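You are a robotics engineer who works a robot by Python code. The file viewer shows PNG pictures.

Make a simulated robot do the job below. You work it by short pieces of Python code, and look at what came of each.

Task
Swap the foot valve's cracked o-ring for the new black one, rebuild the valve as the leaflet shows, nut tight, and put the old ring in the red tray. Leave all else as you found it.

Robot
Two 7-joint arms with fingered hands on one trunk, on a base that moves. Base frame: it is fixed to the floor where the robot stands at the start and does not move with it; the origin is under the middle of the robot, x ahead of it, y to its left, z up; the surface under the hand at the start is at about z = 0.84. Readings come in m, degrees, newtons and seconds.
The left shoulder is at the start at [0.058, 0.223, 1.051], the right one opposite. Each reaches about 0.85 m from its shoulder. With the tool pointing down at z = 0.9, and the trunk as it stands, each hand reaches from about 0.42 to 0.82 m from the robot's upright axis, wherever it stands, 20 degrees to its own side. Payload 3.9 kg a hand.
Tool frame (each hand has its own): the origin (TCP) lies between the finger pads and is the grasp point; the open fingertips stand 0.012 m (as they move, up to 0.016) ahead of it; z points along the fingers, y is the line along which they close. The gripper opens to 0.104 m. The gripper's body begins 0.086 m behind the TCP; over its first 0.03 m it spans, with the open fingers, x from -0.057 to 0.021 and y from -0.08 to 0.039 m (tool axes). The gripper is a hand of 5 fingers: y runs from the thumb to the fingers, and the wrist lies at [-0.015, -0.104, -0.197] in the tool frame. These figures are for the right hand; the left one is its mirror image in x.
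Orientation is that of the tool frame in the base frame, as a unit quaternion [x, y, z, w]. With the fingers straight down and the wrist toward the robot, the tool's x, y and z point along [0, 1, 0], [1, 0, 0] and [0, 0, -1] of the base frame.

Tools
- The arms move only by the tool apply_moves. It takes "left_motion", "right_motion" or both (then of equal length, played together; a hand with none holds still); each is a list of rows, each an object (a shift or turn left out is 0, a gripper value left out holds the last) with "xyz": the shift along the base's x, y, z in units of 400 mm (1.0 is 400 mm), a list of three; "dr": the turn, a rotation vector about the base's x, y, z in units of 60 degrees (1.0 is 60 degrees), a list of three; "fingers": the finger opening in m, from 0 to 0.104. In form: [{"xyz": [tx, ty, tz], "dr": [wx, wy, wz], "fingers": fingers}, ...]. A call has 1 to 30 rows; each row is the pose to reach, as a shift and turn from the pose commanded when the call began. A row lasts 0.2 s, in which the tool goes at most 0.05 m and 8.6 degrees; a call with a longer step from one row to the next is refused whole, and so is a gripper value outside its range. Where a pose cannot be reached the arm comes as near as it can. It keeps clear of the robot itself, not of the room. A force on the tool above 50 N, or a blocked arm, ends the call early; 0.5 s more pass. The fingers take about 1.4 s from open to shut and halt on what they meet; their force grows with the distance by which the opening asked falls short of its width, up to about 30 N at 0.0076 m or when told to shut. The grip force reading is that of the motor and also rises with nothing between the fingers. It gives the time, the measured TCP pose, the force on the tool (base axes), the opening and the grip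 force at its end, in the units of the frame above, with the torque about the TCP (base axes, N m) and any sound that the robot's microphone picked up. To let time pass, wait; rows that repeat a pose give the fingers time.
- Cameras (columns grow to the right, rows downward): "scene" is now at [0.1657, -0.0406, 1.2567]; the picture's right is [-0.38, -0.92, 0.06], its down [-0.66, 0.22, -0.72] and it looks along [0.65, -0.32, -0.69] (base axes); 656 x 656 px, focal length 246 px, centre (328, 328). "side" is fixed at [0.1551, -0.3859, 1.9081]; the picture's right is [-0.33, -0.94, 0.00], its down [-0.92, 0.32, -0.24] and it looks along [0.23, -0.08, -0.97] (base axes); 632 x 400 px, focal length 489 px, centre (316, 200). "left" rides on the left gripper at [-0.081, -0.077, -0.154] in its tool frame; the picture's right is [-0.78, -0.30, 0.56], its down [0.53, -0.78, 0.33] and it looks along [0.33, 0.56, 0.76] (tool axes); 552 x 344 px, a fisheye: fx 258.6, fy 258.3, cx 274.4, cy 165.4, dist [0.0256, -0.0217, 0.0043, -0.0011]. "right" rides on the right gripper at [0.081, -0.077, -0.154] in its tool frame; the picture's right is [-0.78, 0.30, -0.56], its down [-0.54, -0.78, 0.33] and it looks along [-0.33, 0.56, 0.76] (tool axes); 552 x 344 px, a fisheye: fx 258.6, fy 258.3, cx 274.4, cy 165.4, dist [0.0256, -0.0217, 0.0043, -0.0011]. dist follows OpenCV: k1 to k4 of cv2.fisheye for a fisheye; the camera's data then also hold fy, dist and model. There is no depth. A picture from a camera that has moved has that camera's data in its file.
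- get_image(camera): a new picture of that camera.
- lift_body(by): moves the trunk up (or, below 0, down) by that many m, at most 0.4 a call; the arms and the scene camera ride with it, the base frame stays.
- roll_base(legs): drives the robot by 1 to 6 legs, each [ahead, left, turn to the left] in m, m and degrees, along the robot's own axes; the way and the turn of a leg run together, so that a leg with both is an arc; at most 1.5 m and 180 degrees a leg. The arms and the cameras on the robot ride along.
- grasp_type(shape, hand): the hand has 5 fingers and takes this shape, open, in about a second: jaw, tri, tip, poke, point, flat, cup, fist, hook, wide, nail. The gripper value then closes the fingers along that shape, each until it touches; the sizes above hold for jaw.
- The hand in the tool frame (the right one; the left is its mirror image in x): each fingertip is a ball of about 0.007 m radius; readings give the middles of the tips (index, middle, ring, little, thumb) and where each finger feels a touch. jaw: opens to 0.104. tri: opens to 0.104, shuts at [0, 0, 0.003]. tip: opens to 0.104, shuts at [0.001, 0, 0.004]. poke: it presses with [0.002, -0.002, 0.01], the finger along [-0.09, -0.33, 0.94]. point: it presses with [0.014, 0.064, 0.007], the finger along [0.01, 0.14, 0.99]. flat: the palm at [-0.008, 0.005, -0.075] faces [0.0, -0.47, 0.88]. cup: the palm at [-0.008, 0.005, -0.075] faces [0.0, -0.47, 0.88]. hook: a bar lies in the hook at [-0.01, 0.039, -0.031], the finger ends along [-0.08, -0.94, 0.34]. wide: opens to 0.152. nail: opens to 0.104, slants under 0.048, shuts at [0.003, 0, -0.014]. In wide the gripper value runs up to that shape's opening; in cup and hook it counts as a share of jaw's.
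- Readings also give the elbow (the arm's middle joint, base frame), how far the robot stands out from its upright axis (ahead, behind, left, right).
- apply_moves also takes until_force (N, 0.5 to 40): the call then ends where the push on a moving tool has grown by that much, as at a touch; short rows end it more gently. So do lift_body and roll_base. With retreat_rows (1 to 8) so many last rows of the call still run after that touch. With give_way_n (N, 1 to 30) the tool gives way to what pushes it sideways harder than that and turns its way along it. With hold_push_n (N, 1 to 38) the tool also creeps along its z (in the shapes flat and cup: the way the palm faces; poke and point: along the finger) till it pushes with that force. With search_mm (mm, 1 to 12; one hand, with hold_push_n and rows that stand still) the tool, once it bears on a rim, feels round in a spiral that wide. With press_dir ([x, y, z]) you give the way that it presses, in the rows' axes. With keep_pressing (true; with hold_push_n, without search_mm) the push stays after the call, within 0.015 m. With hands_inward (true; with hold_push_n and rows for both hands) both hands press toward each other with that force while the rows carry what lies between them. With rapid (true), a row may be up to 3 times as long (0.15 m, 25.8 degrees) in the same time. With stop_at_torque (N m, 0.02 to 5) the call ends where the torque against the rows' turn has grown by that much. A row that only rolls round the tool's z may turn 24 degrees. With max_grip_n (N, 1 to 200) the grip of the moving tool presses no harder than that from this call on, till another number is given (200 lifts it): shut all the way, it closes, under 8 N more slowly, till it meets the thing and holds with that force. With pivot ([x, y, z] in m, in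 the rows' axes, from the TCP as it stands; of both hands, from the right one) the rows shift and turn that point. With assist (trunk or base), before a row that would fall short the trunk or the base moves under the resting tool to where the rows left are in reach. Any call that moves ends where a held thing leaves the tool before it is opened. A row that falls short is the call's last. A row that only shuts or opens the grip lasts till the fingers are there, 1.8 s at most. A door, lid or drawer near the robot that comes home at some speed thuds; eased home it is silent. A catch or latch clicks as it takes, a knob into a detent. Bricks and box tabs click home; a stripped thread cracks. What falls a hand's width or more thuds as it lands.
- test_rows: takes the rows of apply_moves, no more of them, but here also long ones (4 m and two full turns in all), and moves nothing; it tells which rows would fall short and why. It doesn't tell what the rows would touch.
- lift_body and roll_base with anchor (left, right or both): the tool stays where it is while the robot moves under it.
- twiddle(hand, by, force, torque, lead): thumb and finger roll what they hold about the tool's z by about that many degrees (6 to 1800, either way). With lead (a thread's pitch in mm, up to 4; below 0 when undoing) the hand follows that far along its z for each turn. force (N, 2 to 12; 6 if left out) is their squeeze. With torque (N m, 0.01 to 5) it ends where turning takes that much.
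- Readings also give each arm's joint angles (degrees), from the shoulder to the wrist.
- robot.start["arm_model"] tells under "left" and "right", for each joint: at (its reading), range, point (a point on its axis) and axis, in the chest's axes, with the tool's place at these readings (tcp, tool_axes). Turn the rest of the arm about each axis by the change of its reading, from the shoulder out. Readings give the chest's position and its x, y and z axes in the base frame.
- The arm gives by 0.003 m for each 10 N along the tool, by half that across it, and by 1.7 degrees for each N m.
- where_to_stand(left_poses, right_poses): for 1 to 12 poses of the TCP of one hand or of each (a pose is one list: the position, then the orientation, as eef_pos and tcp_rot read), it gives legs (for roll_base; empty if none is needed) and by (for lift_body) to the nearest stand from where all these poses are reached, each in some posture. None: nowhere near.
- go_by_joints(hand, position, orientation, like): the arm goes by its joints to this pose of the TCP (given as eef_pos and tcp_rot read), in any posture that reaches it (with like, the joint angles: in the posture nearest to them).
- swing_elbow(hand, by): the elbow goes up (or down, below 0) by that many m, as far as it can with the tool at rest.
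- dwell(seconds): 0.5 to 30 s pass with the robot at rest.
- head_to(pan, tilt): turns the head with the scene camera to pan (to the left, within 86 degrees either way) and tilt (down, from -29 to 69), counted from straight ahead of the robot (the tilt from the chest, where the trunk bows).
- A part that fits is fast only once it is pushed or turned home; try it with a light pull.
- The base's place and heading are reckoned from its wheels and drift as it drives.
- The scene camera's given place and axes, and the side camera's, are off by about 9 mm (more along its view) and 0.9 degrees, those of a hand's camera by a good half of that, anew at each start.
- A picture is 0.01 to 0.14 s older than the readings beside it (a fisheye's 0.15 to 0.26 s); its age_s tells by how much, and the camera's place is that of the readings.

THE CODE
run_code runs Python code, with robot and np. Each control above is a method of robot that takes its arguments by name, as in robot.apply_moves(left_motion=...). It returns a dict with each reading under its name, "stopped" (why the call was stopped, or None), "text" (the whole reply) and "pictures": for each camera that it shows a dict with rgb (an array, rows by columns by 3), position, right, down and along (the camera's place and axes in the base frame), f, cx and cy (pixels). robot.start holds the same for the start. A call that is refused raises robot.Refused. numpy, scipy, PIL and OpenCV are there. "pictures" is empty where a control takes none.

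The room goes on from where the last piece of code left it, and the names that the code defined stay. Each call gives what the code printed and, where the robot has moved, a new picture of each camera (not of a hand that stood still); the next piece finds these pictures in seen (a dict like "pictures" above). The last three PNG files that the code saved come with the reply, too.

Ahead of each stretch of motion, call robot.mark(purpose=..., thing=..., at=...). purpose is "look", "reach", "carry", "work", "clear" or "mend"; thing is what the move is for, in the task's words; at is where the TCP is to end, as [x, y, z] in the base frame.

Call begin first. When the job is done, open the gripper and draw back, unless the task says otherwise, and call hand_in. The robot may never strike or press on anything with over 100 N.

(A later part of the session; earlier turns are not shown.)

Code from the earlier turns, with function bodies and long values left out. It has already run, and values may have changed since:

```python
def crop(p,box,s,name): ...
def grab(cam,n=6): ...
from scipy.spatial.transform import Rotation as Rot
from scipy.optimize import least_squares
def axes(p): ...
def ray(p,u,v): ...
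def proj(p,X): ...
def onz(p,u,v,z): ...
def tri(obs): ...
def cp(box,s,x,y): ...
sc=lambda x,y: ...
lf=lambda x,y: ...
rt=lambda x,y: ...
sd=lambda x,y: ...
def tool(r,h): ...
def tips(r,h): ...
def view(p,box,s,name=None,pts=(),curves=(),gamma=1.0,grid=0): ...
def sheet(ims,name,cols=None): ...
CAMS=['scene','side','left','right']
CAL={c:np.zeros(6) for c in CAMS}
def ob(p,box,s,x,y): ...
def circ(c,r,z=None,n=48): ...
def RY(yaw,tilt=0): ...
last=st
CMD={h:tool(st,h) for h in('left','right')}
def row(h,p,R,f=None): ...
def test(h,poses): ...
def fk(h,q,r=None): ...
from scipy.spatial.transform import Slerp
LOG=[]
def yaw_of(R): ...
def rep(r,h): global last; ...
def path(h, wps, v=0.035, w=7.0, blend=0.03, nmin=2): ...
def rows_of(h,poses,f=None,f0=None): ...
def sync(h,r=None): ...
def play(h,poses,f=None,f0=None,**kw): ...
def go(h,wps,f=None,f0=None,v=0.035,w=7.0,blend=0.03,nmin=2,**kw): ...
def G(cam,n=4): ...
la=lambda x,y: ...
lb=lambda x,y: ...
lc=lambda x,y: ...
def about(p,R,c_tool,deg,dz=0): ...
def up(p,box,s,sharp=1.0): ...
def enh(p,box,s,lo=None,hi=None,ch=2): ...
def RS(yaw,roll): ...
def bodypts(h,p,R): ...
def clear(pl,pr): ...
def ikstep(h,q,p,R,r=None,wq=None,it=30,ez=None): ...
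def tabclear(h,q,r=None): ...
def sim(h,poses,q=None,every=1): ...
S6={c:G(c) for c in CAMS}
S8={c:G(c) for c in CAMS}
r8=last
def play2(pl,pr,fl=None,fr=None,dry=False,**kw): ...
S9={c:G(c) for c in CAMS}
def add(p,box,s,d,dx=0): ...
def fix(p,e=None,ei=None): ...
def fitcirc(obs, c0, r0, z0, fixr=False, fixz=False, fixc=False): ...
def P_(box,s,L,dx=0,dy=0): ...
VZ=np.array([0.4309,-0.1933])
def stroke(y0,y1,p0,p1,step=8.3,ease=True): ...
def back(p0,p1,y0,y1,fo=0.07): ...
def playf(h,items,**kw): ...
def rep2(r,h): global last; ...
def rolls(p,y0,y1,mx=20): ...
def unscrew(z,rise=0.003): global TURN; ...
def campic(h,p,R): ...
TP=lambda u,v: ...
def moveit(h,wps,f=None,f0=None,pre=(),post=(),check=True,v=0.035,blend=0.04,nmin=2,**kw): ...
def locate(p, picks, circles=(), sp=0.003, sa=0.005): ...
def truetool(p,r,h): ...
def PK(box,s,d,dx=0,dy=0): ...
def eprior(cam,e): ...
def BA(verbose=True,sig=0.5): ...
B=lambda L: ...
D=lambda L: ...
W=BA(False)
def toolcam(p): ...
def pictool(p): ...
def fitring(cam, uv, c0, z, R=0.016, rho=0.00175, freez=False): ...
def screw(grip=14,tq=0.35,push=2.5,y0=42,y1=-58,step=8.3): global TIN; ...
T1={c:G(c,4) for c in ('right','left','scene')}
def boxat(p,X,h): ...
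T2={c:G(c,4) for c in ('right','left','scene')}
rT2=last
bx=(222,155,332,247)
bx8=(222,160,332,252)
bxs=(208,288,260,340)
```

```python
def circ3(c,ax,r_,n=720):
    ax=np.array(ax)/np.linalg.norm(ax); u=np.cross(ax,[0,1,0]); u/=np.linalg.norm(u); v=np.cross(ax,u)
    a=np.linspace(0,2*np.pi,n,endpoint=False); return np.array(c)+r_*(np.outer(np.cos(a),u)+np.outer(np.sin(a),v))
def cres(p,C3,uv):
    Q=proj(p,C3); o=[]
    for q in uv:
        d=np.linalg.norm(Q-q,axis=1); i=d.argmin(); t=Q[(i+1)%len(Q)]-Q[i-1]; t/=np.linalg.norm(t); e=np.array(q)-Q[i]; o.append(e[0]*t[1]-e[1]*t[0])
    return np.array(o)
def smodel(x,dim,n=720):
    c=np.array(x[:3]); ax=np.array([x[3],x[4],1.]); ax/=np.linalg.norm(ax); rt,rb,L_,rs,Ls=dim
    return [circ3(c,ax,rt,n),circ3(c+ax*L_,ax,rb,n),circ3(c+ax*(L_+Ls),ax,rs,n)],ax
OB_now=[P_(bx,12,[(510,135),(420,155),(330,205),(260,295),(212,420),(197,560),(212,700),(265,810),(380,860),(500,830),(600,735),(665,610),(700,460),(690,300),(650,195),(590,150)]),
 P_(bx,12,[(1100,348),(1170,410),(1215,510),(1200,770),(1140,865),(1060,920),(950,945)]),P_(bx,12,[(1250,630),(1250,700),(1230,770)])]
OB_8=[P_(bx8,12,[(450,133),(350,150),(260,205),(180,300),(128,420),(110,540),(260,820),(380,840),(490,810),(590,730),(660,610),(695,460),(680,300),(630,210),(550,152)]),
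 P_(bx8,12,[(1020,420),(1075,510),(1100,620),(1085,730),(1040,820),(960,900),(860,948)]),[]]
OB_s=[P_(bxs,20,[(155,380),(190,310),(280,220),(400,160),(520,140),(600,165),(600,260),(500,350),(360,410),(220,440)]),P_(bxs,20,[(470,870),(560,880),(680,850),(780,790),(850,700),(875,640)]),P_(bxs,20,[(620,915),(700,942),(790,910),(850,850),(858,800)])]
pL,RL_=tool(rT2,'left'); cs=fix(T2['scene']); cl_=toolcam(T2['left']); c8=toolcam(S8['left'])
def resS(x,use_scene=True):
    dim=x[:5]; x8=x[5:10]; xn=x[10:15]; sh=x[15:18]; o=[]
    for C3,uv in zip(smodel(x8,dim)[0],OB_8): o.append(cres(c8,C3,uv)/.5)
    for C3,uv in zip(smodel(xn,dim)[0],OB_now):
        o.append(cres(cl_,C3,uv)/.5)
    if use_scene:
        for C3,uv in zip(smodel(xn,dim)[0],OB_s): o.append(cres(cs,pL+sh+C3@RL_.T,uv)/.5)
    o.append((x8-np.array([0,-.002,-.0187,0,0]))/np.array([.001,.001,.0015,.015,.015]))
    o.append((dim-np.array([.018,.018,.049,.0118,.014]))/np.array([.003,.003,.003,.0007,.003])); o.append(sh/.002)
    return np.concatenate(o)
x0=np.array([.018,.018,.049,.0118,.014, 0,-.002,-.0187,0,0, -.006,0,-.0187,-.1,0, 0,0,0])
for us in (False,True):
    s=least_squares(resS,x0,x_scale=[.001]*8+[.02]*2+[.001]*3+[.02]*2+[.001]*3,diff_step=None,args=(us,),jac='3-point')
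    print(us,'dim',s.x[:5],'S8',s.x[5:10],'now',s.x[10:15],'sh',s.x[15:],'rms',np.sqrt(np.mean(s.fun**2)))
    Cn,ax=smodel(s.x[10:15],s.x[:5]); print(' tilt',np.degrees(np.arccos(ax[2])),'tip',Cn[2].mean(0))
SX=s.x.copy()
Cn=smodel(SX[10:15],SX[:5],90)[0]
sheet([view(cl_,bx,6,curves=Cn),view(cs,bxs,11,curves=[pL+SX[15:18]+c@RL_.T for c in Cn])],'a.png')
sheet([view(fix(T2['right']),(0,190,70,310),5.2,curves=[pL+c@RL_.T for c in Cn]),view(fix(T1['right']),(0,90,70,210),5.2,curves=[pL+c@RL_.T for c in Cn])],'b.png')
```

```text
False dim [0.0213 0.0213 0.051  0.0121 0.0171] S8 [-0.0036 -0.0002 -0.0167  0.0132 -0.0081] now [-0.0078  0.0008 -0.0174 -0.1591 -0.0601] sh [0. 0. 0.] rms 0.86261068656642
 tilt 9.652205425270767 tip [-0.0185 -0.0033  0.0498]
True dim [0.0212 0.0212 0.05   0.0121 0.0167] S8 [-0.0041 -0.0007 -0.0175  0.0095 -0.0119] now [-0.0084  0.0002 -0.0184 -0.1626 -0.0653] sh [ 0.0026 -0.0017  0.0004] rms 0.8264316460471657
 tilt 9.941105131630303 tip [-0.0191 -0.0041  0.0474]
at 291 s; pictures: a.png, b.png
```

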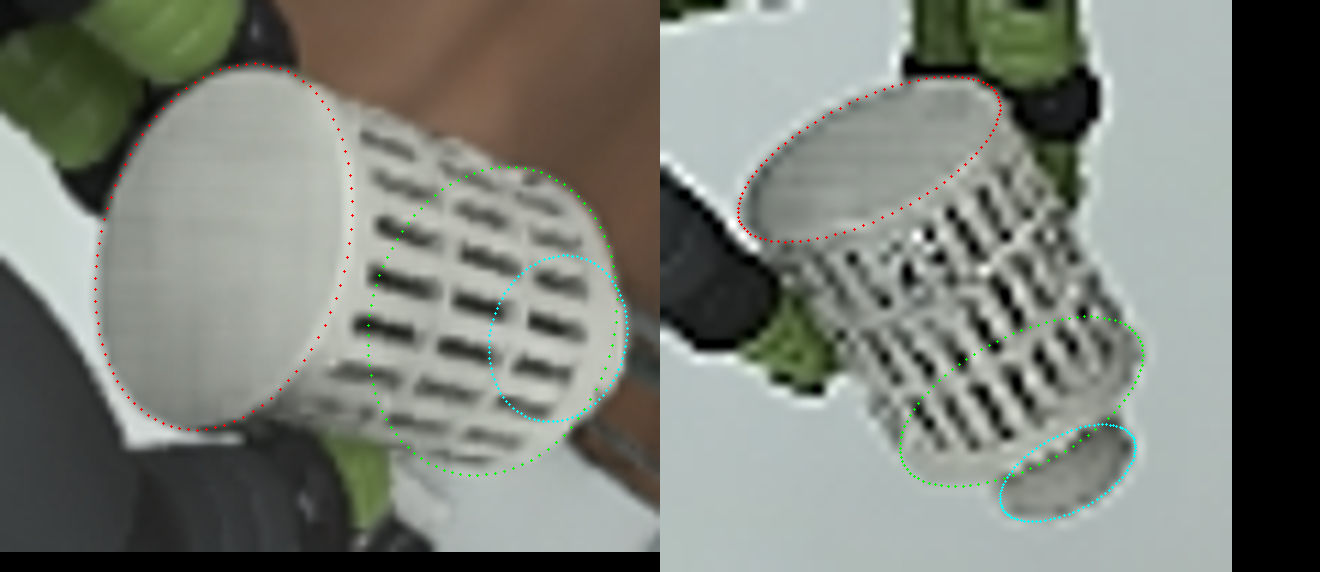

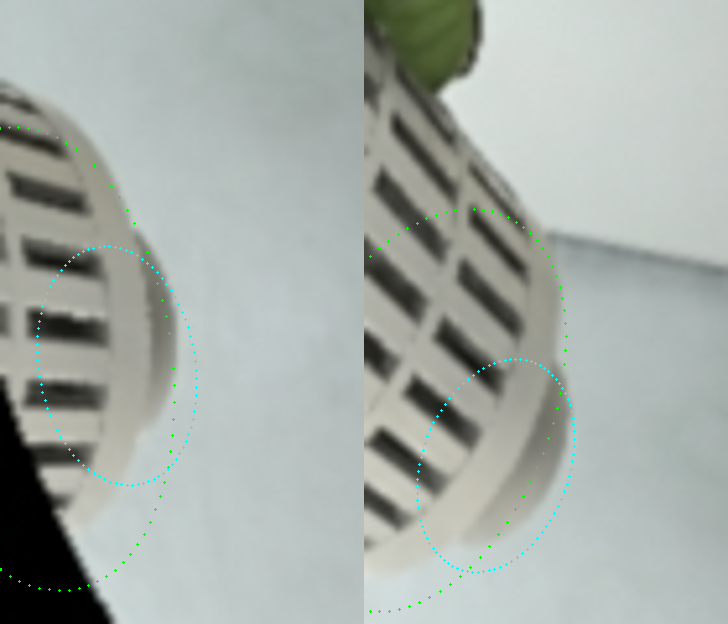

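```python
p8,R8=tool(r8,'left'); C8,ax8=smodel(SX[5:10],SX[:5]); print('S8 hand',p8,yaw_of(R8),'tip',p8+R8@C8[2].mean(0),'top',p8+R8@C8[0].mean(0),'axis',R8@ax8)
Cn,axn=smodel(SX[10:15],SX[:5]); TIP_T=Cn[2].mean(0); AX_T=axn
def align(a,b):
    v=np.cross(a,b); return Rot.from_rotvec(v/np.linalg.norm(v)*np.arcsin(min(1,np.linalg.norm(v)))).as_matrix()
def lpose(yaw,tip,ax_t=None,tip_t=None,ax=(0,0,-1)):
    ax_t=AX_T if ax_t is None else ax_t; tip_t=TIP_T if tip_t is None else tip_t
    R=RY(yaw); R=align(R@ax_t,np.array(ax,float))@R
    return np.array(tip)-R@tip_t,R
tip8=p8+R8@C8[2].mean(0)
for yw in (-75,-60,-45,-30):
    pl_=[lpose(yw,[*tip8[:2],z]) for z in(0.975,0.94)]
    print(yw,pl_[0][0],pl_[0][1][:,2],campic('left',*pl_[0])['position'],test('left',pl_).split('\n')[0])
    print('   ',sim('left',path('left',pl_),every=0))
best=[]
for x in (0.42,0.46,0.5):
  for y in (-0.36,-0.39,-0.42):
    for z in (0.93,0.96,0.99):
      for yw in (-10,5,20,35):
        q=campic('right',np.array([x,y,z]),RY(yw)); u=proj(q,[[*VZ,.958],[*VZ,1.01],[*VZ,.85]])
        if u[:,0].min()>45 and u[:,1].min()>25 and u[:,1].max()<330:
            d=np.array([*VZ,.958])-q['position']; el=np.degrees(np.arcsin(-d[2]/np.linalg.norm(d)))
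            c=min(clear(lpose(-60,[*tip8[:2],zz]),(np.array([x,y,z]),RY(yw))) for zz in(.975,.94))
            best.append((round(el),x,y,z,yw,u[0].round().tolist(),round(float(c),3)))
for b in sorted(best)[:25]: print(b)
```

```text
S8 hand [ 0.4348 -0.1925  1.0262] -0.6478641622027475 tip [ 0.4335 -0.1961  0.977 ] top [ 0.434  -0.1966  1.0437] axis [-0.0061  0.0068 -1.    ]
-75 [ 0.4447 -0.1941  1.025 ] [ 0.1714 -0.0207 -0.985 ] [ 0.3175 -0.1345  1.1546] left hand would fall short: row 1, 2 (row 1: the arm would meet the other arm; short by 0.053 m and 7.0 degrees; the last pose is in reach with the trunk moved by 0.1 m; with assist the robot looks for a place from which the rows are in reach)
    (array([112.0152,   1.3803, -82.3621,  89.0693,  83.8608, -60.6591,  15.0578]), np.float64(0.2950358711020154))
-60 [ 0.4438 -0.1913  1.025 ] [ 0.1709  0.0244 -0.985 ] [ 0.3055 -0.1667  1.1546] left hand would fall short: row 1, 2 (row 1: the arm would meet the other arm; short by 0.066 m and 7.0 degrees; the last pose is in reach with the trunk moved by -0.15 m; with assist the robot looks for a place from which the rows are in reach)
    (array([115.8184,  -0.269 , -85.2598,  91.9414,  76.0761, -65.0323,  36.2837]), np.float64(0.2966938172393926))
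-45 [ 0.4422 -0.1888  1.025 ] [ 0.1588  0.0678 -0.985 ] [ 0.3022 -0.2008  1.1546] left hand would fall short: row 1, 2 (row 1: the arm would meet the other arm; short by 0.077 m and 8.0 degrees; the last pose is in reach with the trunk moved by -0.15 m; with assist the robot looks for a place from which the rows are in reach)
    (array([119.1624,  -3.5624, -87.3412,  92.2554,  71.9767, -72.4206,  54.155 ]), np.float64(0.298151378569912))
-30 [ 0.44   -0.1868  1.025 ] [ 0.1358  0.1066 -0.985 ] [ 0.3079 -0.2347  1.1546] left hand would fall short: row 1, 2 (row 1: the arm would meet the other arm; short by 0.088 m and 14.0 degrees; the last pose is in reach with the trunk moved by -0.15 m; with assist the robot looks for a place from which the rows are in reach)
    (array([121.799 ,  -8.0167, -88.7275,  89.9942,  71.2125, -81.1544,  68.775 ]), np.float64(0.2994853942220753))
(50, 0.42, -0.36, 0.99, 20, [147.0, 72.0], 0.072)
(50, 0.46, -0.36, 0.99, 35, [149.0, 69.0], 0.067)
(52, 0.42, -0.39, 0.99, 5, [84.0, 74.0], 0.094)
(53, 0.5, -0.39, 0.99, 20, [53.0, 86.0], 0.103)
(53, 0.5, -0.36, 0.99, 35, [107.0, 77.0], 0.089)
(54, 0.5, -0.36, 0.96, 20, [63.0, 91.0], 0.069)
(55, 0.46, -0.36, 0.99, 20, [108.0, 90.0], 0.081)
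(56, 0.42, -0.36, 0.99, 5, [106.0, 94.0], 0.065)
(58, 0.46, -0.36, 0.96, 5, [68.0, 106.0], 0.056)
(59, 0.42, -0.36, 0.96, -10, [67.0, 112.0], 0.049)
(59, 0.5, -0.36, 0.99, 20, [67.0, 113.0], 0.074)
(62, 0.46, -0.36, 0.99, 5, [72.0, 127.0], 0.058)
(63, 0.42, -0.36, 0.99, -10, [71.0, 133.0], 0.051)
at 291 s; pictures: scene, side
```

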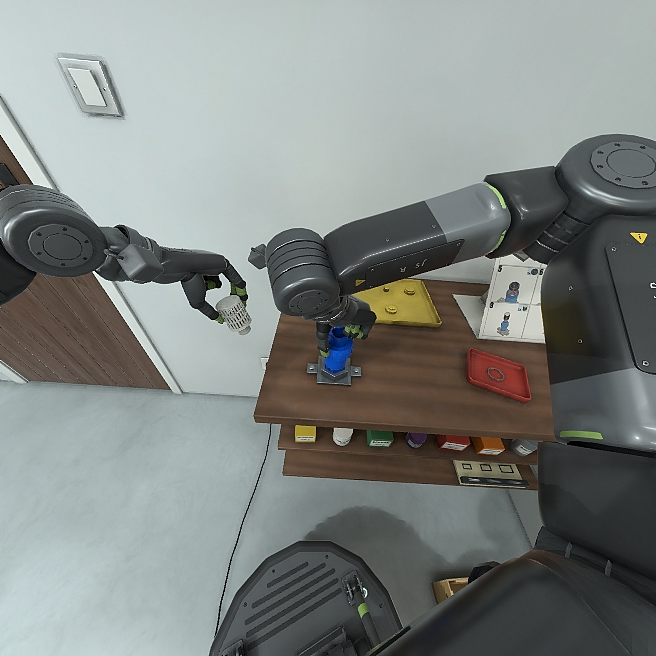

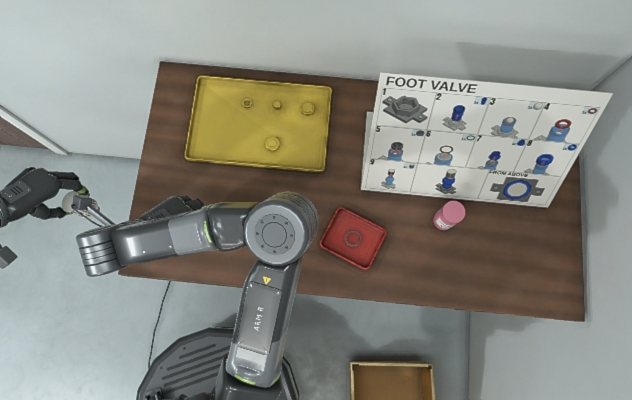

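```python
TIP_T=Cn[2].mean(0)+np.array([0.0015,-0.0015,0])
NK=np.array([0.4308,-0.1937])
pr_,Rr_=CMD['right']
RP=(np.array([0.45,-0.375,0.99]),RY(20))
prr=path('right',[(pr_+[0,0,.062],RY(-52)),(np.array([0.445,-0.27,0.998]),RY(-15)),RP],blend=0.025)
prr=[(pr_,Rr_)]+prr
HOV=lpose(-55,[*NK,0.972])
pll=path('left',[(HOV[0]+[0.02,0.045,0.012],HOV[1]),HOV],blend=0.03,v=0.025)
k=len(prr)-len(pll)+4
pll=[CMD['left']]*k+pll+[HOV]
print(len(prr),len(pll))
print(sim('right',prr,every=0),sim('left',pll,every=0))
print(play2(pll,prr,None,0.07,dry=True))
print(np.round([p+R@TIP_T for p,R in pll],3)); print(np.round([p for p,R in prr],3))
print(proj(campic('right',*RP),[[*VZ,.958],[*VZ,1.01],[*VZ,.85]]))
```

```text
17 22
(array([ -42.0408,   95.1828,   73.4507,  112.256 ,  -83.6862,   72.4476, -171.1119]), np.float64(0.2490758050305444)) (array([119.776 ,  -1.4318, -83.3641,  90.3936,  77.9015, -69.3722,  40.4494]), np.float64(0.29045110558761483))
n 22 clear [0.058, 0.062, 0.068, 0.066, 0.07, 0.08, 0.093, 0.109, 0.127, 0.149, 0.159, 0.168, 0.172, 0.172, 0.167, 0.16, 0.154, 0.135, 0.119, 0.107, 0.097, 0.097]
every row is in reach
left fingertips at the last pose, as now bent (base frame): [[0.444, -0.213, 1.019], [0.455, -0.196, 1.022], [0.446, -0.174, 1.092], [0.454, -0.167, 1.098], [0.427, -0.173, 1.018]]
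right fingertips at the last pose, as now bent (base frame): [[0.475, -0.355, 0.986], [0.484, -0.37, 0.986], [0.455, -0.398, 1.055], [0.457, -0.41, 1.061], [0.42, -0.385, 0.987]]
[[ 0.512 -0.036  0.935]
 [ 0.512 -0.036  0.935]
 [ 0.512 -0.036  0.935]
 [ 0.512 -0.036  0.935]
 [ 0.512 -0.036  0.935]
 [ 0.512 -0.036  0.935]
 [ 0.512 -0.036  0.935]
 [ 0.512 -0.036  0.935]
 [ 0.512 -0.036  0.935]
 [ 0.512 -0.036  0.935]
 [ 0.507 -0.046  0.939]
 [ 0.501 -0.057  0.944]
 [ 0.494 -0.07   0.949]
 [ 0.485 -0.085  0.956]
 [ 0.476 -0.102  0.963]
 [ 0.467 -0.12   0.971]
 [ 0.457 -0.137  0.978]
 [ 0.449 -0.154  0.98 ]
 [ 0.442 -0.169  0.978]
 [ 0.436 -0.182  0.975]
 [ 0.431 -0.194  0.972]
 [ 0.431 -0.194  0.972]]
[[ 0.433 -0.195  0.931]
 [ 0.433 -0.195  0.948]
 [ 0.433 -0.195  0.967]
 [ 0.433 -0.197  0.984]
 [ 0.434 -0.203  0.993]
 [ 0.436 -0.214  0.994]
 [ 0.438 -0.227  0.995]
 [ 0.44  -0.24   0.996]
 [ 0.443 -0.254  0.997]
 [ 0.445 -0.269  0.998]
 [ 0.446 -0.288  0.997]
 [ 0.447 -0.306  0.995]
 [ 0.448 -0.323  0.994]
 [ 0.448 -0.338  0.993]
 [ 0.449 -0.352  0.992]
 [ 0.449 -0.364  0.991]
 [ 0.45  -0.375  0.99 ]]
[[110.2253  72.7935]
 [116.4197  28.5308]
 [106.859  129.1972]]
at 291 s; pictures: scene, side
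```

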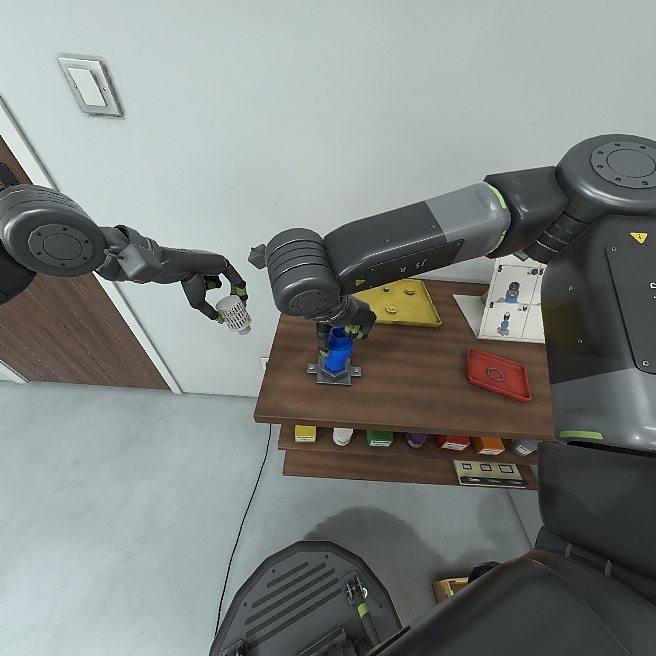

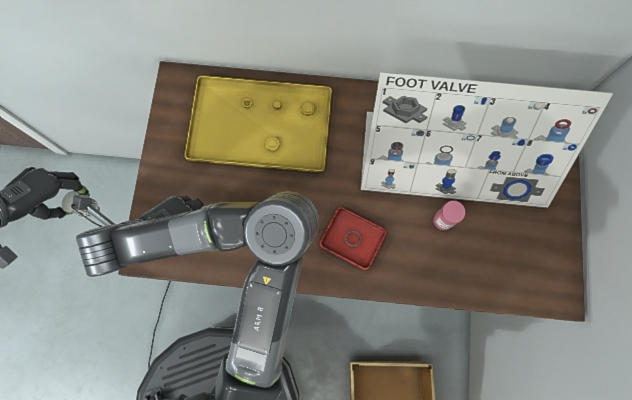

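```python
robot.mark(purpose='clear',thing='nut',at=RP[0].tolist())
r=playf('right',[(a,b,0.07) for a,b in prr]); print(r['right_elbow'])
if not r['stopped'] and np.linalg.norm(np.array(r['right_eef_pos'])-RP[0])<0.005 and r['left_grip_width']>0.018:
    robot.mark(purpose='carry',thing='strainer',at=(HOV[0]-[0,0,.03]).tolist())
    r=moveit('left',[(HOV[0]+[0.02,0.045,0.012],HOV[1]),HOV],blend=0.03,v=0.025,post=[(*HOV,None)])
    U1={c:G(c,8) for c in CAMS}; rU1=last
    pL,RL_=tool(last,'left'); Cn=smodel(SX[10:15],SX[:5],90)[0]; CB=[pL+(c+[.0015,-.0015,0])@RL_.T for c in Cn]+[circ(NK,.012,.958,90),circ(NK,.0152,.958,90)]
    Xc=np.array([*NK,.985])
    sheet([view(fix(U1[c]),boxat(U1[c],Xc,h),600/(2*h),curves=CB,gamma=.8) for c,h in(('left',75),('right',65),('scene',40))],'a.png')
    print(r['left_fingertips'])
```

```text
t 296.9 p [ 0.4514 -0.3718  0.9906] yaw 19.4 F [0.2, 0.2, 0.1] mean None T [0.0, -0.01, 0.0] w 0.0709 g 0.0 q [-34.3, 96.3, 66.0, 112.7, -83.3, 72.1, -169.2] stop None
   touch None []
[0.0998, -0.5501, 1.0882]
rows 12 table 0.296 other 0.097 [120.  -1. -83.  90.  78. -70.  40.] every row is in reach
t 300.1 p [ 0.4396 -0.189   1.0229] yaw -55.3 F [0.5, 0.2, -0.8] mean None T [0.01, 0.01, 0.01] w 0.0207 g 11.6 q [120.4, -0.2, -83.0, 91.7, 78.2, -69.3, 40.9] stop None
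   touch [[-0.0086, 0.0202, 0.0049], [0.0042, 0.0116, 0.0055], None, None, [-0.001, -0.0198, 0.0026]] []
[[-0.0086, 0.0218, 0.0051], [0.0088, 0.0141, 0.0035], [0.0244, -0.0039, -0.0662], [0.0369, -0.0046, -0.0709], [-0.0001, -0.0216, 0.0034]]
at 300 s; pictures: scene, right, left, side, a.png
```

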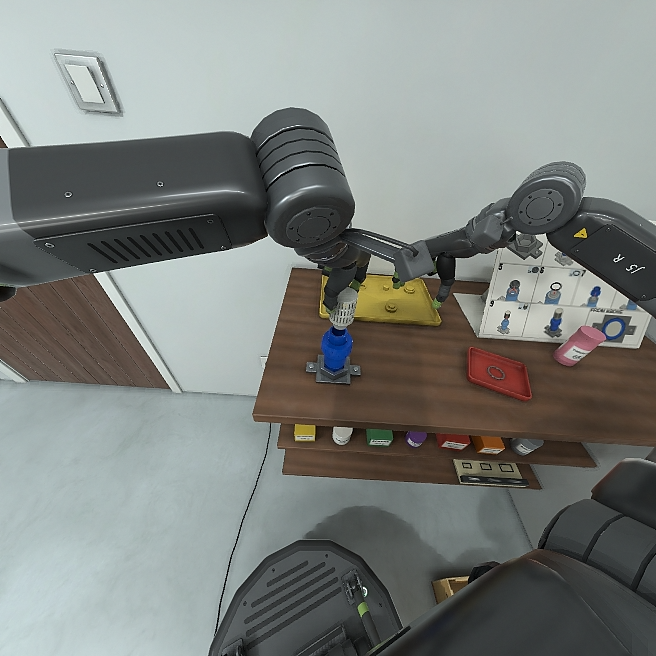

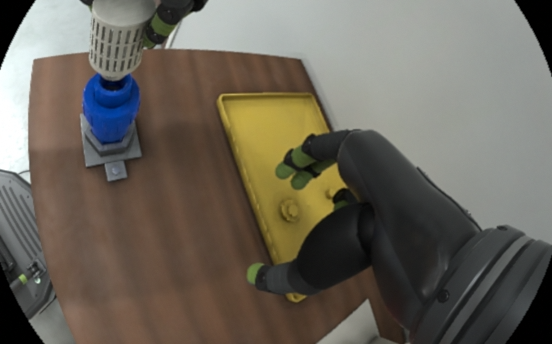

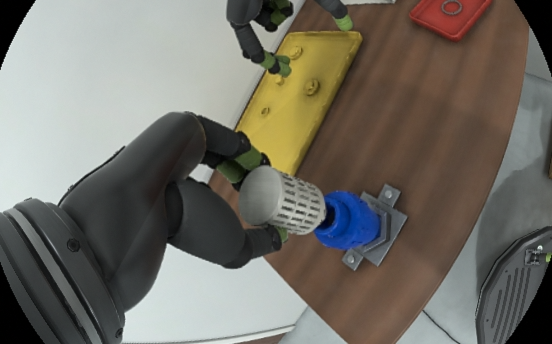

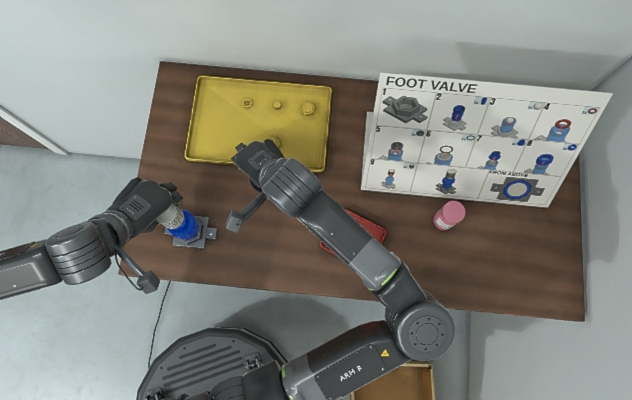

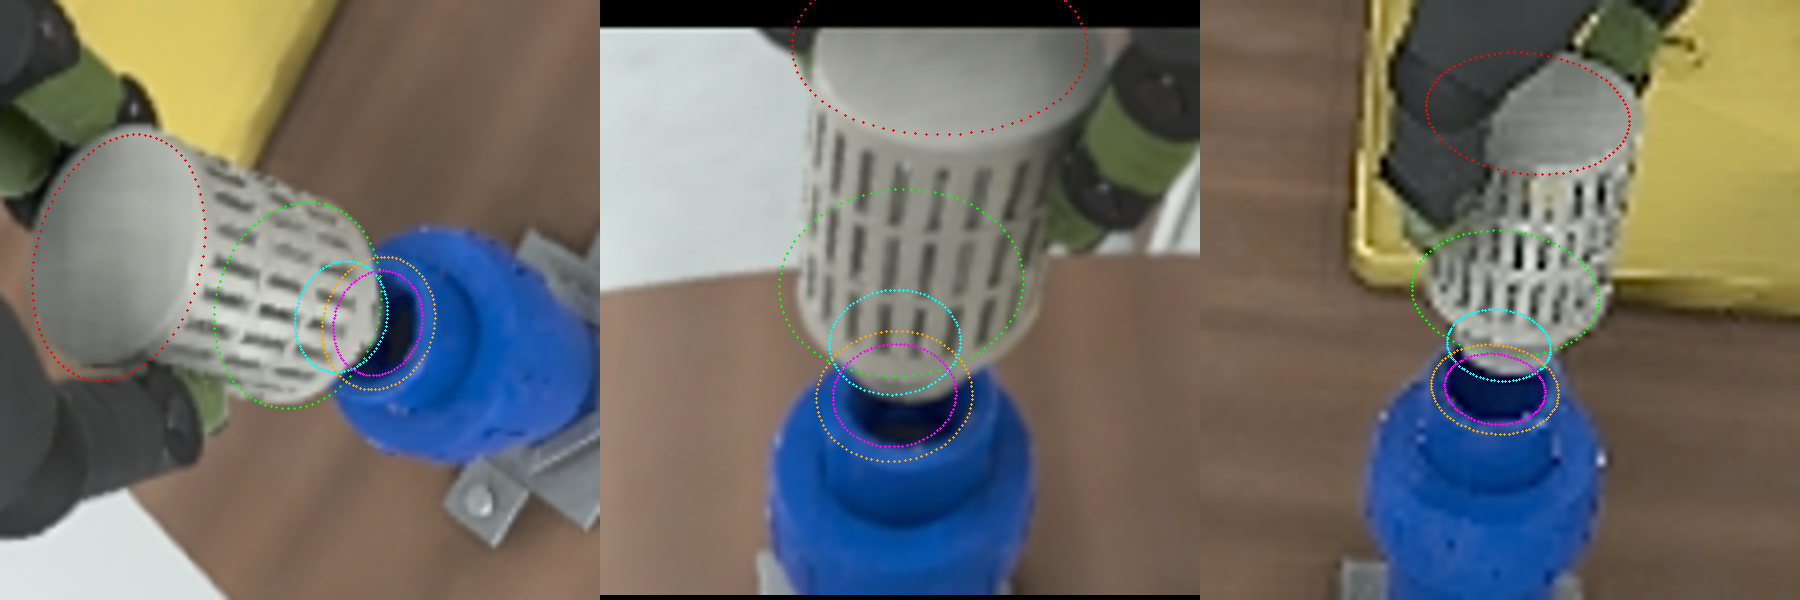

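```python
bL=(232,155,412,275); view(U1['left'],bL,8,'a.png',gamma=.7)
bR=(70,0,160,185); view(U1['right'],bR,8,'b.png',gamma=.7)
bS=(305,282,370,388); view(U1['scene'],bS,14,'c.png',gamma=.8)
print(W)
```

```text
{'strainer top': array([ 0.4309, -0.1939,  1.0069]), 'bolt L': array([ 0.451 , -0.1513,  0.8517]), 'bolt R': array([ 0.4116, -0.2359,  0.8519]), 'plate FL': array([ 0.4143, -0.1483,  0.8479]), 'plate FR': array([ 0.3858, -0.2107,  0.8489]), 'cup': array([ 0.6831, -0.4018,  0.8481]), 'peg': array([ 0.6533, -0.4669,  0.8539]), 'step': array([ 0.5654, -0.4271,  0.8559]), 'ring': array([ 0.6231, -0.5315,  0.8548]), 'tray FL': array([ 0.5966, -0.2299,  0.8551]), 'tray FR': array([ 0.4684, -0.5161,  0.8548]), 'tray BL': array([ 0.7824, -0.3125,  0.8542]), 'red BL': array([ 0.3751, -0.5264,  0.8541]), 'red FL': array([ 0.3126, -0.4555,  0.8562]), 'red FR': array([ 0.2284, -0.5301,  0.8566]), 'red BR': array([ 0.2892, -0.6002,  0.8584]), 'leaf FL': array([ 0.3973, -0.5805,  0.8466]), 'plate BL': array([ 0.4769, -0.1768,  0.8498]), 'plate BR': array([ 0.4483, -0.2397,  0.8494]), 'bore15': array([ 0.4302, -0.1931,  0.9591])}
at 300 s; pictures: a.png, b.png, c.png
```

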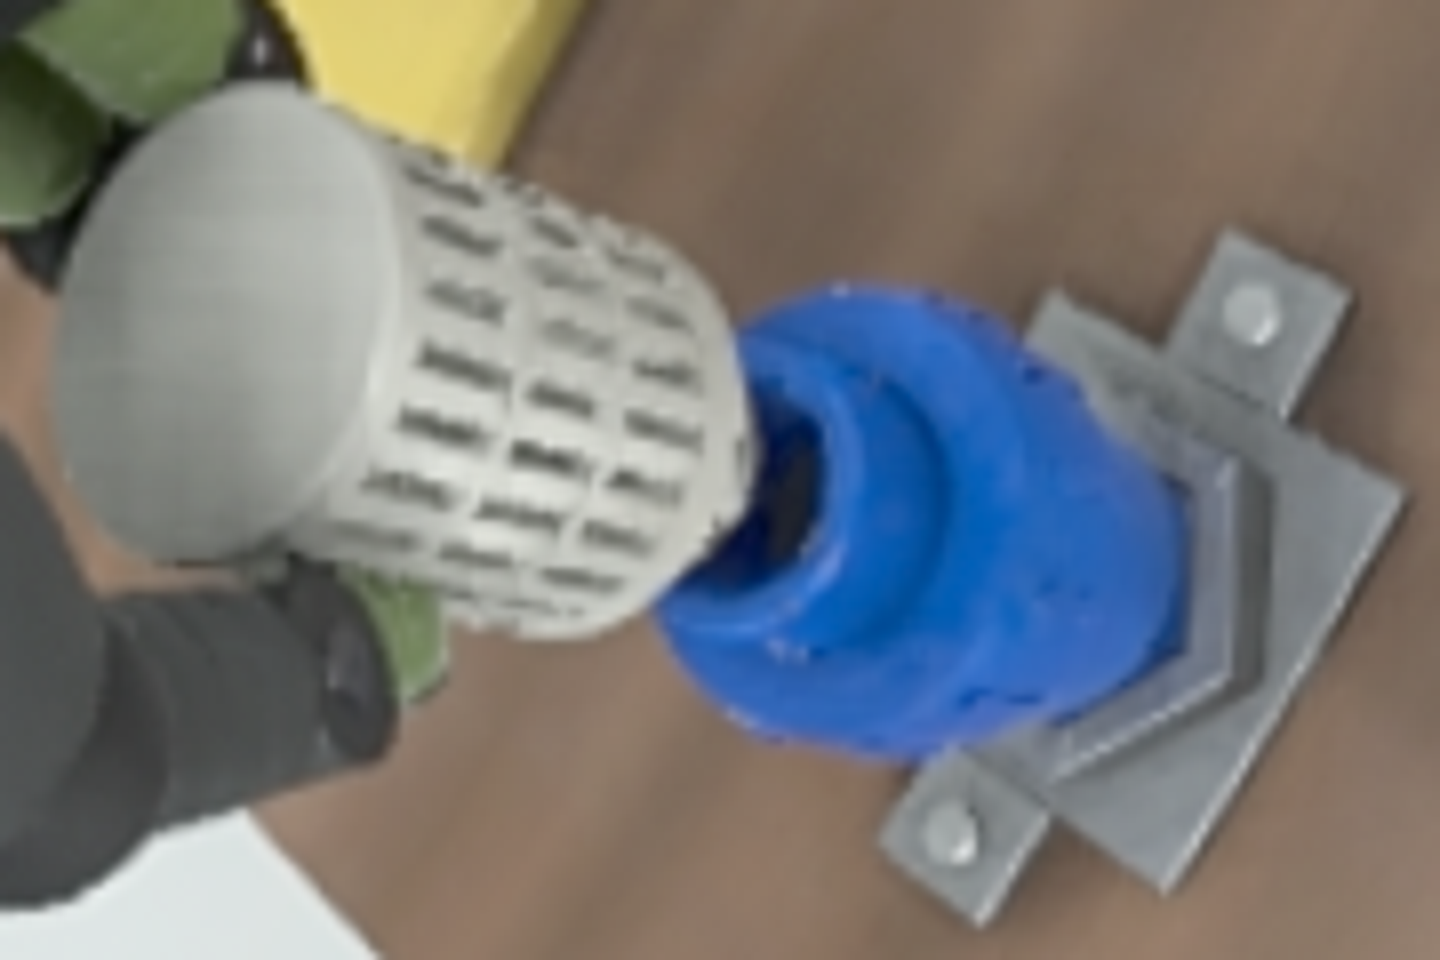

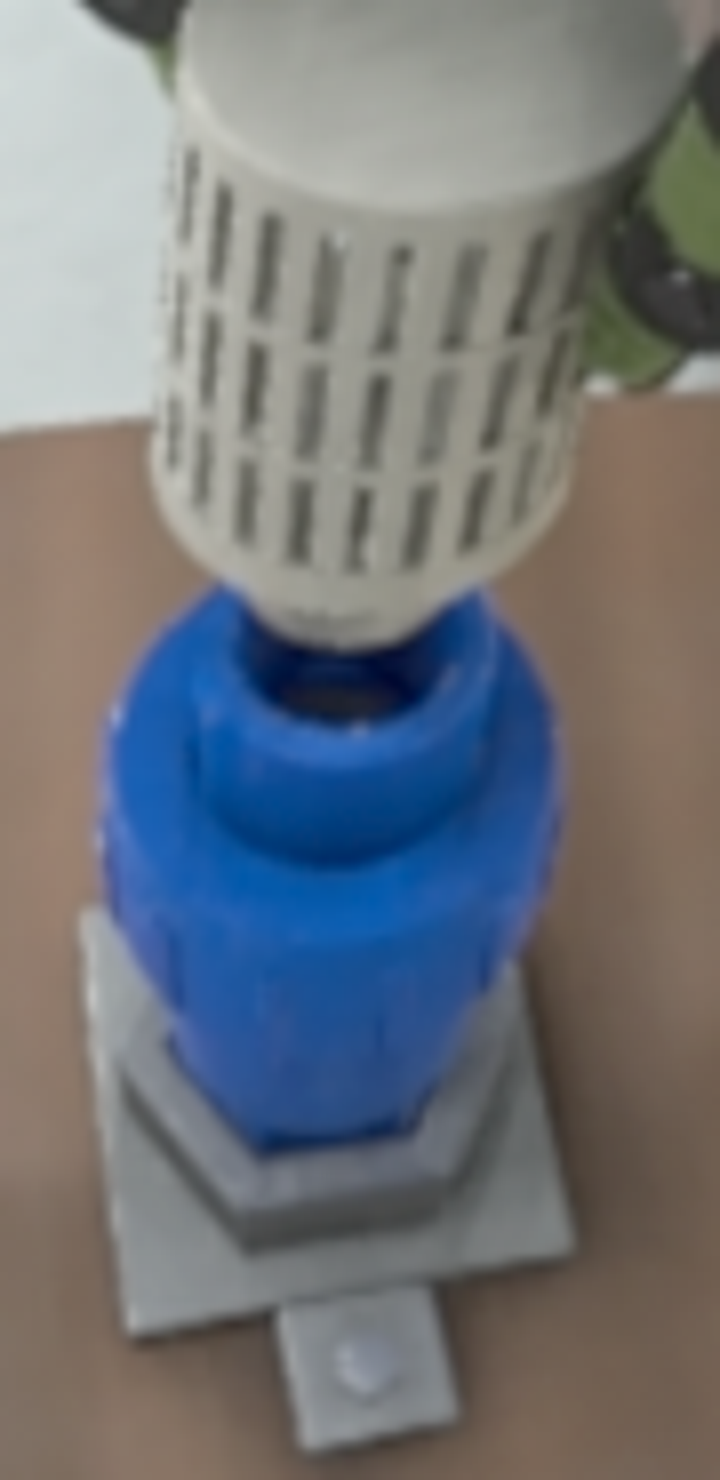

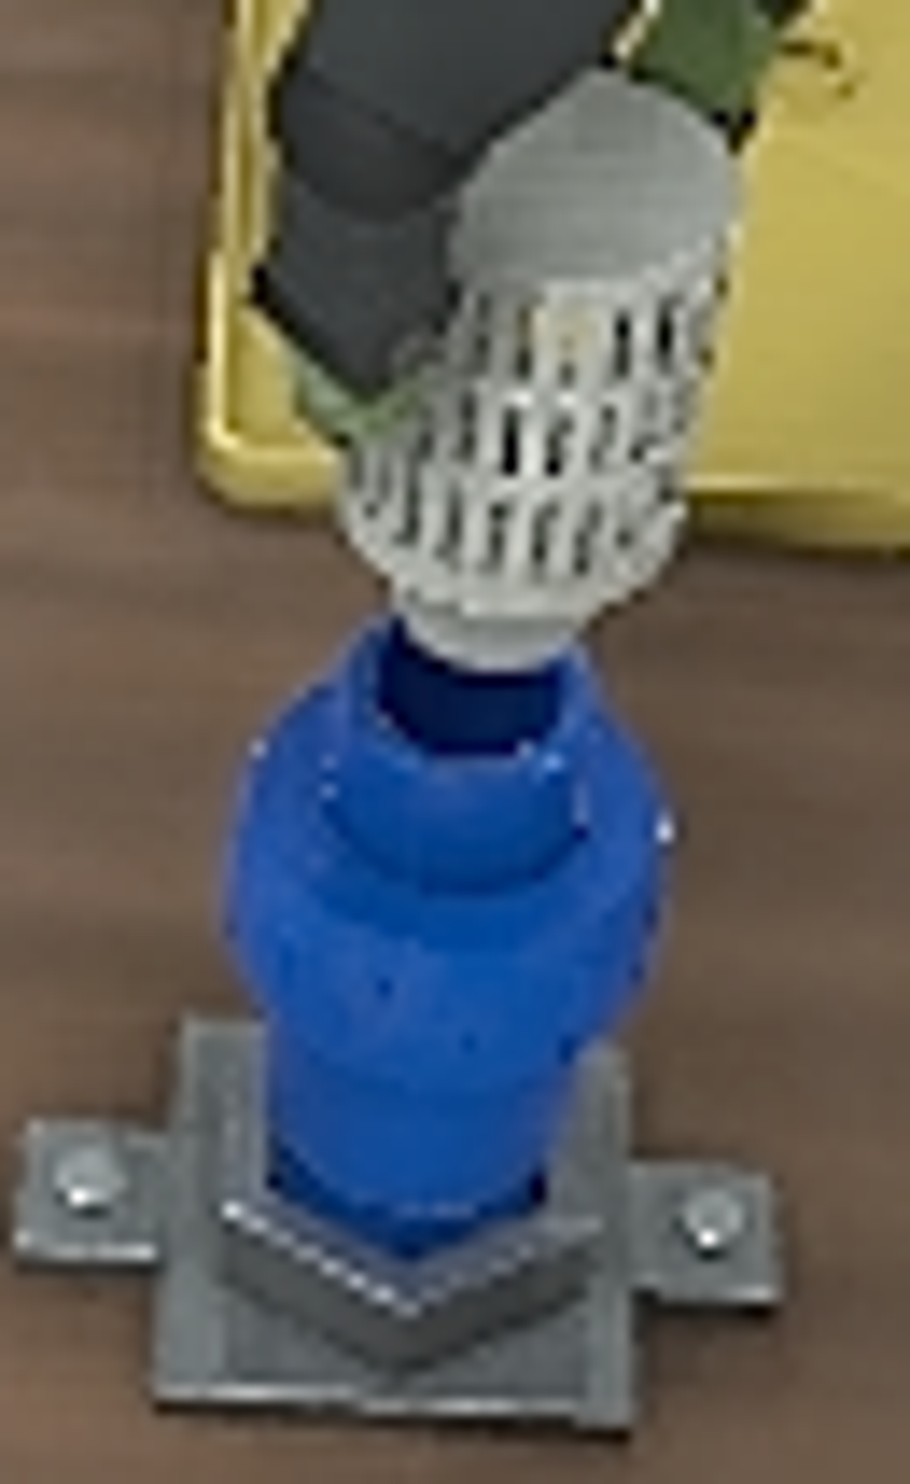

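```python
OBS={'left':dict(b=bL,s=8,
 top=[(260,82),(190,108),(120,170),(72,260),(53,370),(68,470),(120,540),(200,560),(280,530),(345,450),(388,330),(395,220),(365,135),(315,95)],
 bot=[(650,232),(705,285),(738,360),(742,440),(715,530),(655,600),(570,638)],sp=[(756,430),(756,470),(742,515)],
 bore=[(770,385),(810,420),(826,470),(815,540),(775,585),(720,600),(680,590)],base=[(880,378),(925,425),(948,500),(930,575),(880,635)],
 nut=[(760,320),(840,285),(690,665),(740,725)],lm={'bolt L':(950,832),'bolt R':(1252,313),'plate FL':(1165,888),'plate FR':(1405,490),'plate BR':(1055,290)}),
 'right':dict(b=bR,s=8,top=[(180,60),(215,130),(300,185),(420,210),(540,190),(630,140),(680,70)],bot=[(152,470),(175,540),(230,590),(340,615),(470,590),(540,540),(572,470)],
 sp=[(260,618),(300,643),(350,650),(410,635),(445,608)],bore=[(237,640),(255,690),(310,722),(370,722),(425,695),(457,645)],base=[(215,805),(265,850),(330,867),(400,850),(455,812)],
 nut=[(160,645),(118,720),(520,650),(555,720)],lm={'bolt R':(367,1365),'plate FR':(128,1332),'plate BR':(575,1247),'plate FL':(85,910)}),
 'scene':dict(b=bS,s=14,top=[(600,68),(680,95),(735,160),(730,220),(660,275),(560,290)],bot=[(340,500),(365,560),(430,600),(520,618),(610,600),(670,550),(683,505)],
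 sp=[(405,625),(450,660),(510,670),(565,650)],bore=[(378,660),(385,715),(440,752),(510,752),(555,715),(562,675)],base=[(330,815),(380,875),(460,897),(540,878),(580,835)],
 nut=[(265,735),(235,820),(625,725),(660,810)],lm={'bolt L':(88,1180),'bolt R':(712,1217),'plate FL':(158,1392),'plate FR':(632,1415),'plate BL':(185,1020),'plate BR':(625,1050)})}
def bmodel(x,n=720):
    # x: tip(3), lean(2), rt, L, rs, Ls | neck: cx,cy,z,lean(2), rbore, rbase, hneck, rnut
    up=np.array([x[3],x[4],1.]); up/=np.linalg.norm(up); t=np.array(x[:3])
    un=np.array([x[12],x[13],1.]); un/=np.linalg.norm(un); c=np.array(x[9:12])
    return dict(top=circ3(t+up*(x[6]+x[8]),up,x[5],n),bot=circ3(t+up*x[8],up,x[5],n),sp=circ3(t,up,x[7],n),bore=circ3(c,un,x[14],n),base=circ3(c-un*x[16],un,x[15],n),nut=circ3(c-un*x[16],un,x[17],n))
xb0=np.array([*NK,.972,0,0,.0212,.05,.012,.016,*NK,.958,0,0,.012,.0155,.018,.023]); sb=np.array([.01]*3+[.1]*2+[.002,.003,.001,.003]+[.003]*3+[.02]*2+[.001,.002,.003,.002])
def fitall(OBS,U,x0=xb0):
    cams=list(OBS)
    def res(x):
        M=bmodel(x[:18]); o=[(x[:18]-x0)/sb]
        for i,c in enumerate(cams):
            e=x[18+6*i:24+6*i]; q=fix(U[c],None,e); O=OBS[c]; o.append(e/np.array([.003]*3+[.006]*3))
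            for k in M:
                if O.get(k): o.append(cres(q,M[k],P_(O['b'],O['s'],O[k]))/.5)
            for k,uv in O['lm'].items(): o.append((proj(q,W[k])-P_(O['b'],O['s'],[uv])[0])/.8)
        return np.concatenate(o)
    s=least_squares(res,np.concatenate([x0,np.zeros(6*len(cams))]),x_scale=np.concatenate([sb,[.003]*6*len(cams)]),jac='3-point',loss='soft_l1')
    cov=np.linalg.inv(s.jac.T@s.jac); x=s.x
    print('tip',x[:3],'lean deg',np.degrees(x[3:5]),'dims',x[5:9]); print('neck',x[9:12],'lean',np.degrees(x[12:14]),x[14:18]); print('offset mm',(x[:3]-x[9:12])*1000,'sd',[round(1000*np.sqrt(cov[i,i]+cov[9+i,9+i]-2*cov[i,9+i]),2) for i in range(3)],'lean sd',np.degrees(np.sqrt(np.diag(cov)[3:5])),'rms',np.sqrt(np.mean(s.fun**2)))
    return x,{c:fix(U[c],None,x[18+6*i:24+6*i]) for i,c in enumerate(cams)}
XB,QC=fitall(OBS,U1)
M=list(bmodel(XB[:18],90).values())
sheet([view(QC[c],boxat(U1[c],Xc,h),600/(2*h),curves=M,gamma=.8) for c,h in(('left',75),('right',65),('scene',40))],'a.png')
```

```text
tip [ 0.4302 -0.1949  0.9737] lean deg [-0.8307 -0.3194] dims [0.0207 0.0503 0.0122 0.0165]
neck [ 0.4319 -0.1933  0.9576] lean [0.5154 1.2535] [0.0126 0.0168 0.021  0.0273]
offset mm [-1.6555 -1.5769 16.0893] sd [np.float64(0.43), np.float64(0.33), np.float64(1.2)] lean sd [0.4337 0.3751] rms 0.6117304536047999
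at 300 s; pictures: a.png
```

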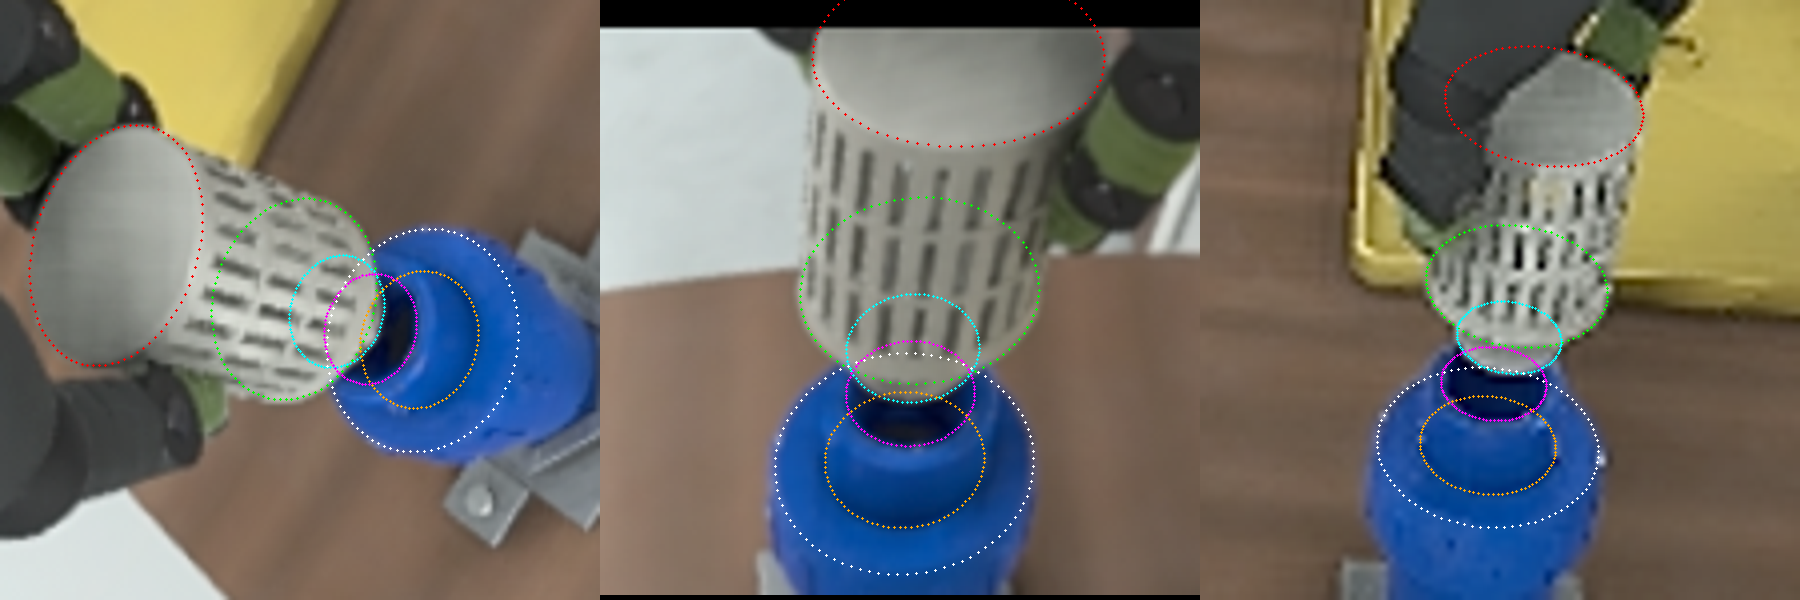

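```python
pc,Rc=CMD['left']; pm,Rm=tool(rU1,'left')
up=np.array([XB[3],XB[4],1.]); up/=np.linalg.norm(up); want=np.array([0.002,0.006,1.]); want/=np.linalg.norm(want)
Q=align(up,want); tipc=pc+(XB[:3]-pm)
R2=Q@Rc; p2=tipc+Q@(pc-tipc)+np.array([0.0015,0.0014,0]); print(pc,p2,np.degrees(Rot.from_matrix(Q).as_rotvec()))
sl=Slerp([0,1],Rot.from_matrix([Rc,R2]))
it=[(pc+(p2-pc)*u-[0,0,z],sl(u).as_matrix(),None) for u,z in((.35,.002),(.75,.006),(1,.010))]+[(p2-[0,0,z],R2,None) for z in np.arange(.013,.0331,.002)]
robot.mark(purpose='carry',thing='strainer',at=(p2-[0,0,.032]).tolist())
r=playf('left',it,until_force=4); print(r['left_fingertips'], 'down',pm[2]-r['left_eef_pos'][2])
U2={c:G(c,6) for c in CAMS}; rU2=last
sheet([view(U2[c],boxat(U1[c],Xc-[0,0,.01],h),600/(2*h),gamma=.8) for c,h in(('left',75),('right',65),('scene',40))],'a.png')
```

```text
[ 0.4402 -0.1901  1.0218] [ 0.4425 -0.1882  1.0216] [-0.6631  0.9452 -0.0043]
t 303.3 p [ 0.4416 -0.1882  0.9905] yaw -54.8 F [-0.9, 0.7, -0.3] mean None T [-0.01, 0.02, 0.01] w 0.0207 g 10.9 q [116.9, 0.5, -85.1, 93.9, 74.7, -67.3, 43.5] stop None
   touch [[-0.0093, 0.0192, 0.0056], [0.0048, 0.0116, 0.0068], None, None, [-0.0007, -0.02, 0.0023]] []
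[[-0.0086, 0.0218, 0.0051], [0.0088, 0.0141, 0.0035], [0.0244, -0.0039, -0.0662], [0.0369, -0.0046, -0.0709], [0.0005, -0.0198, 0.0031]] down 0.03239999999999987
at 303 s; pictures: scene, left, side, a.png
```

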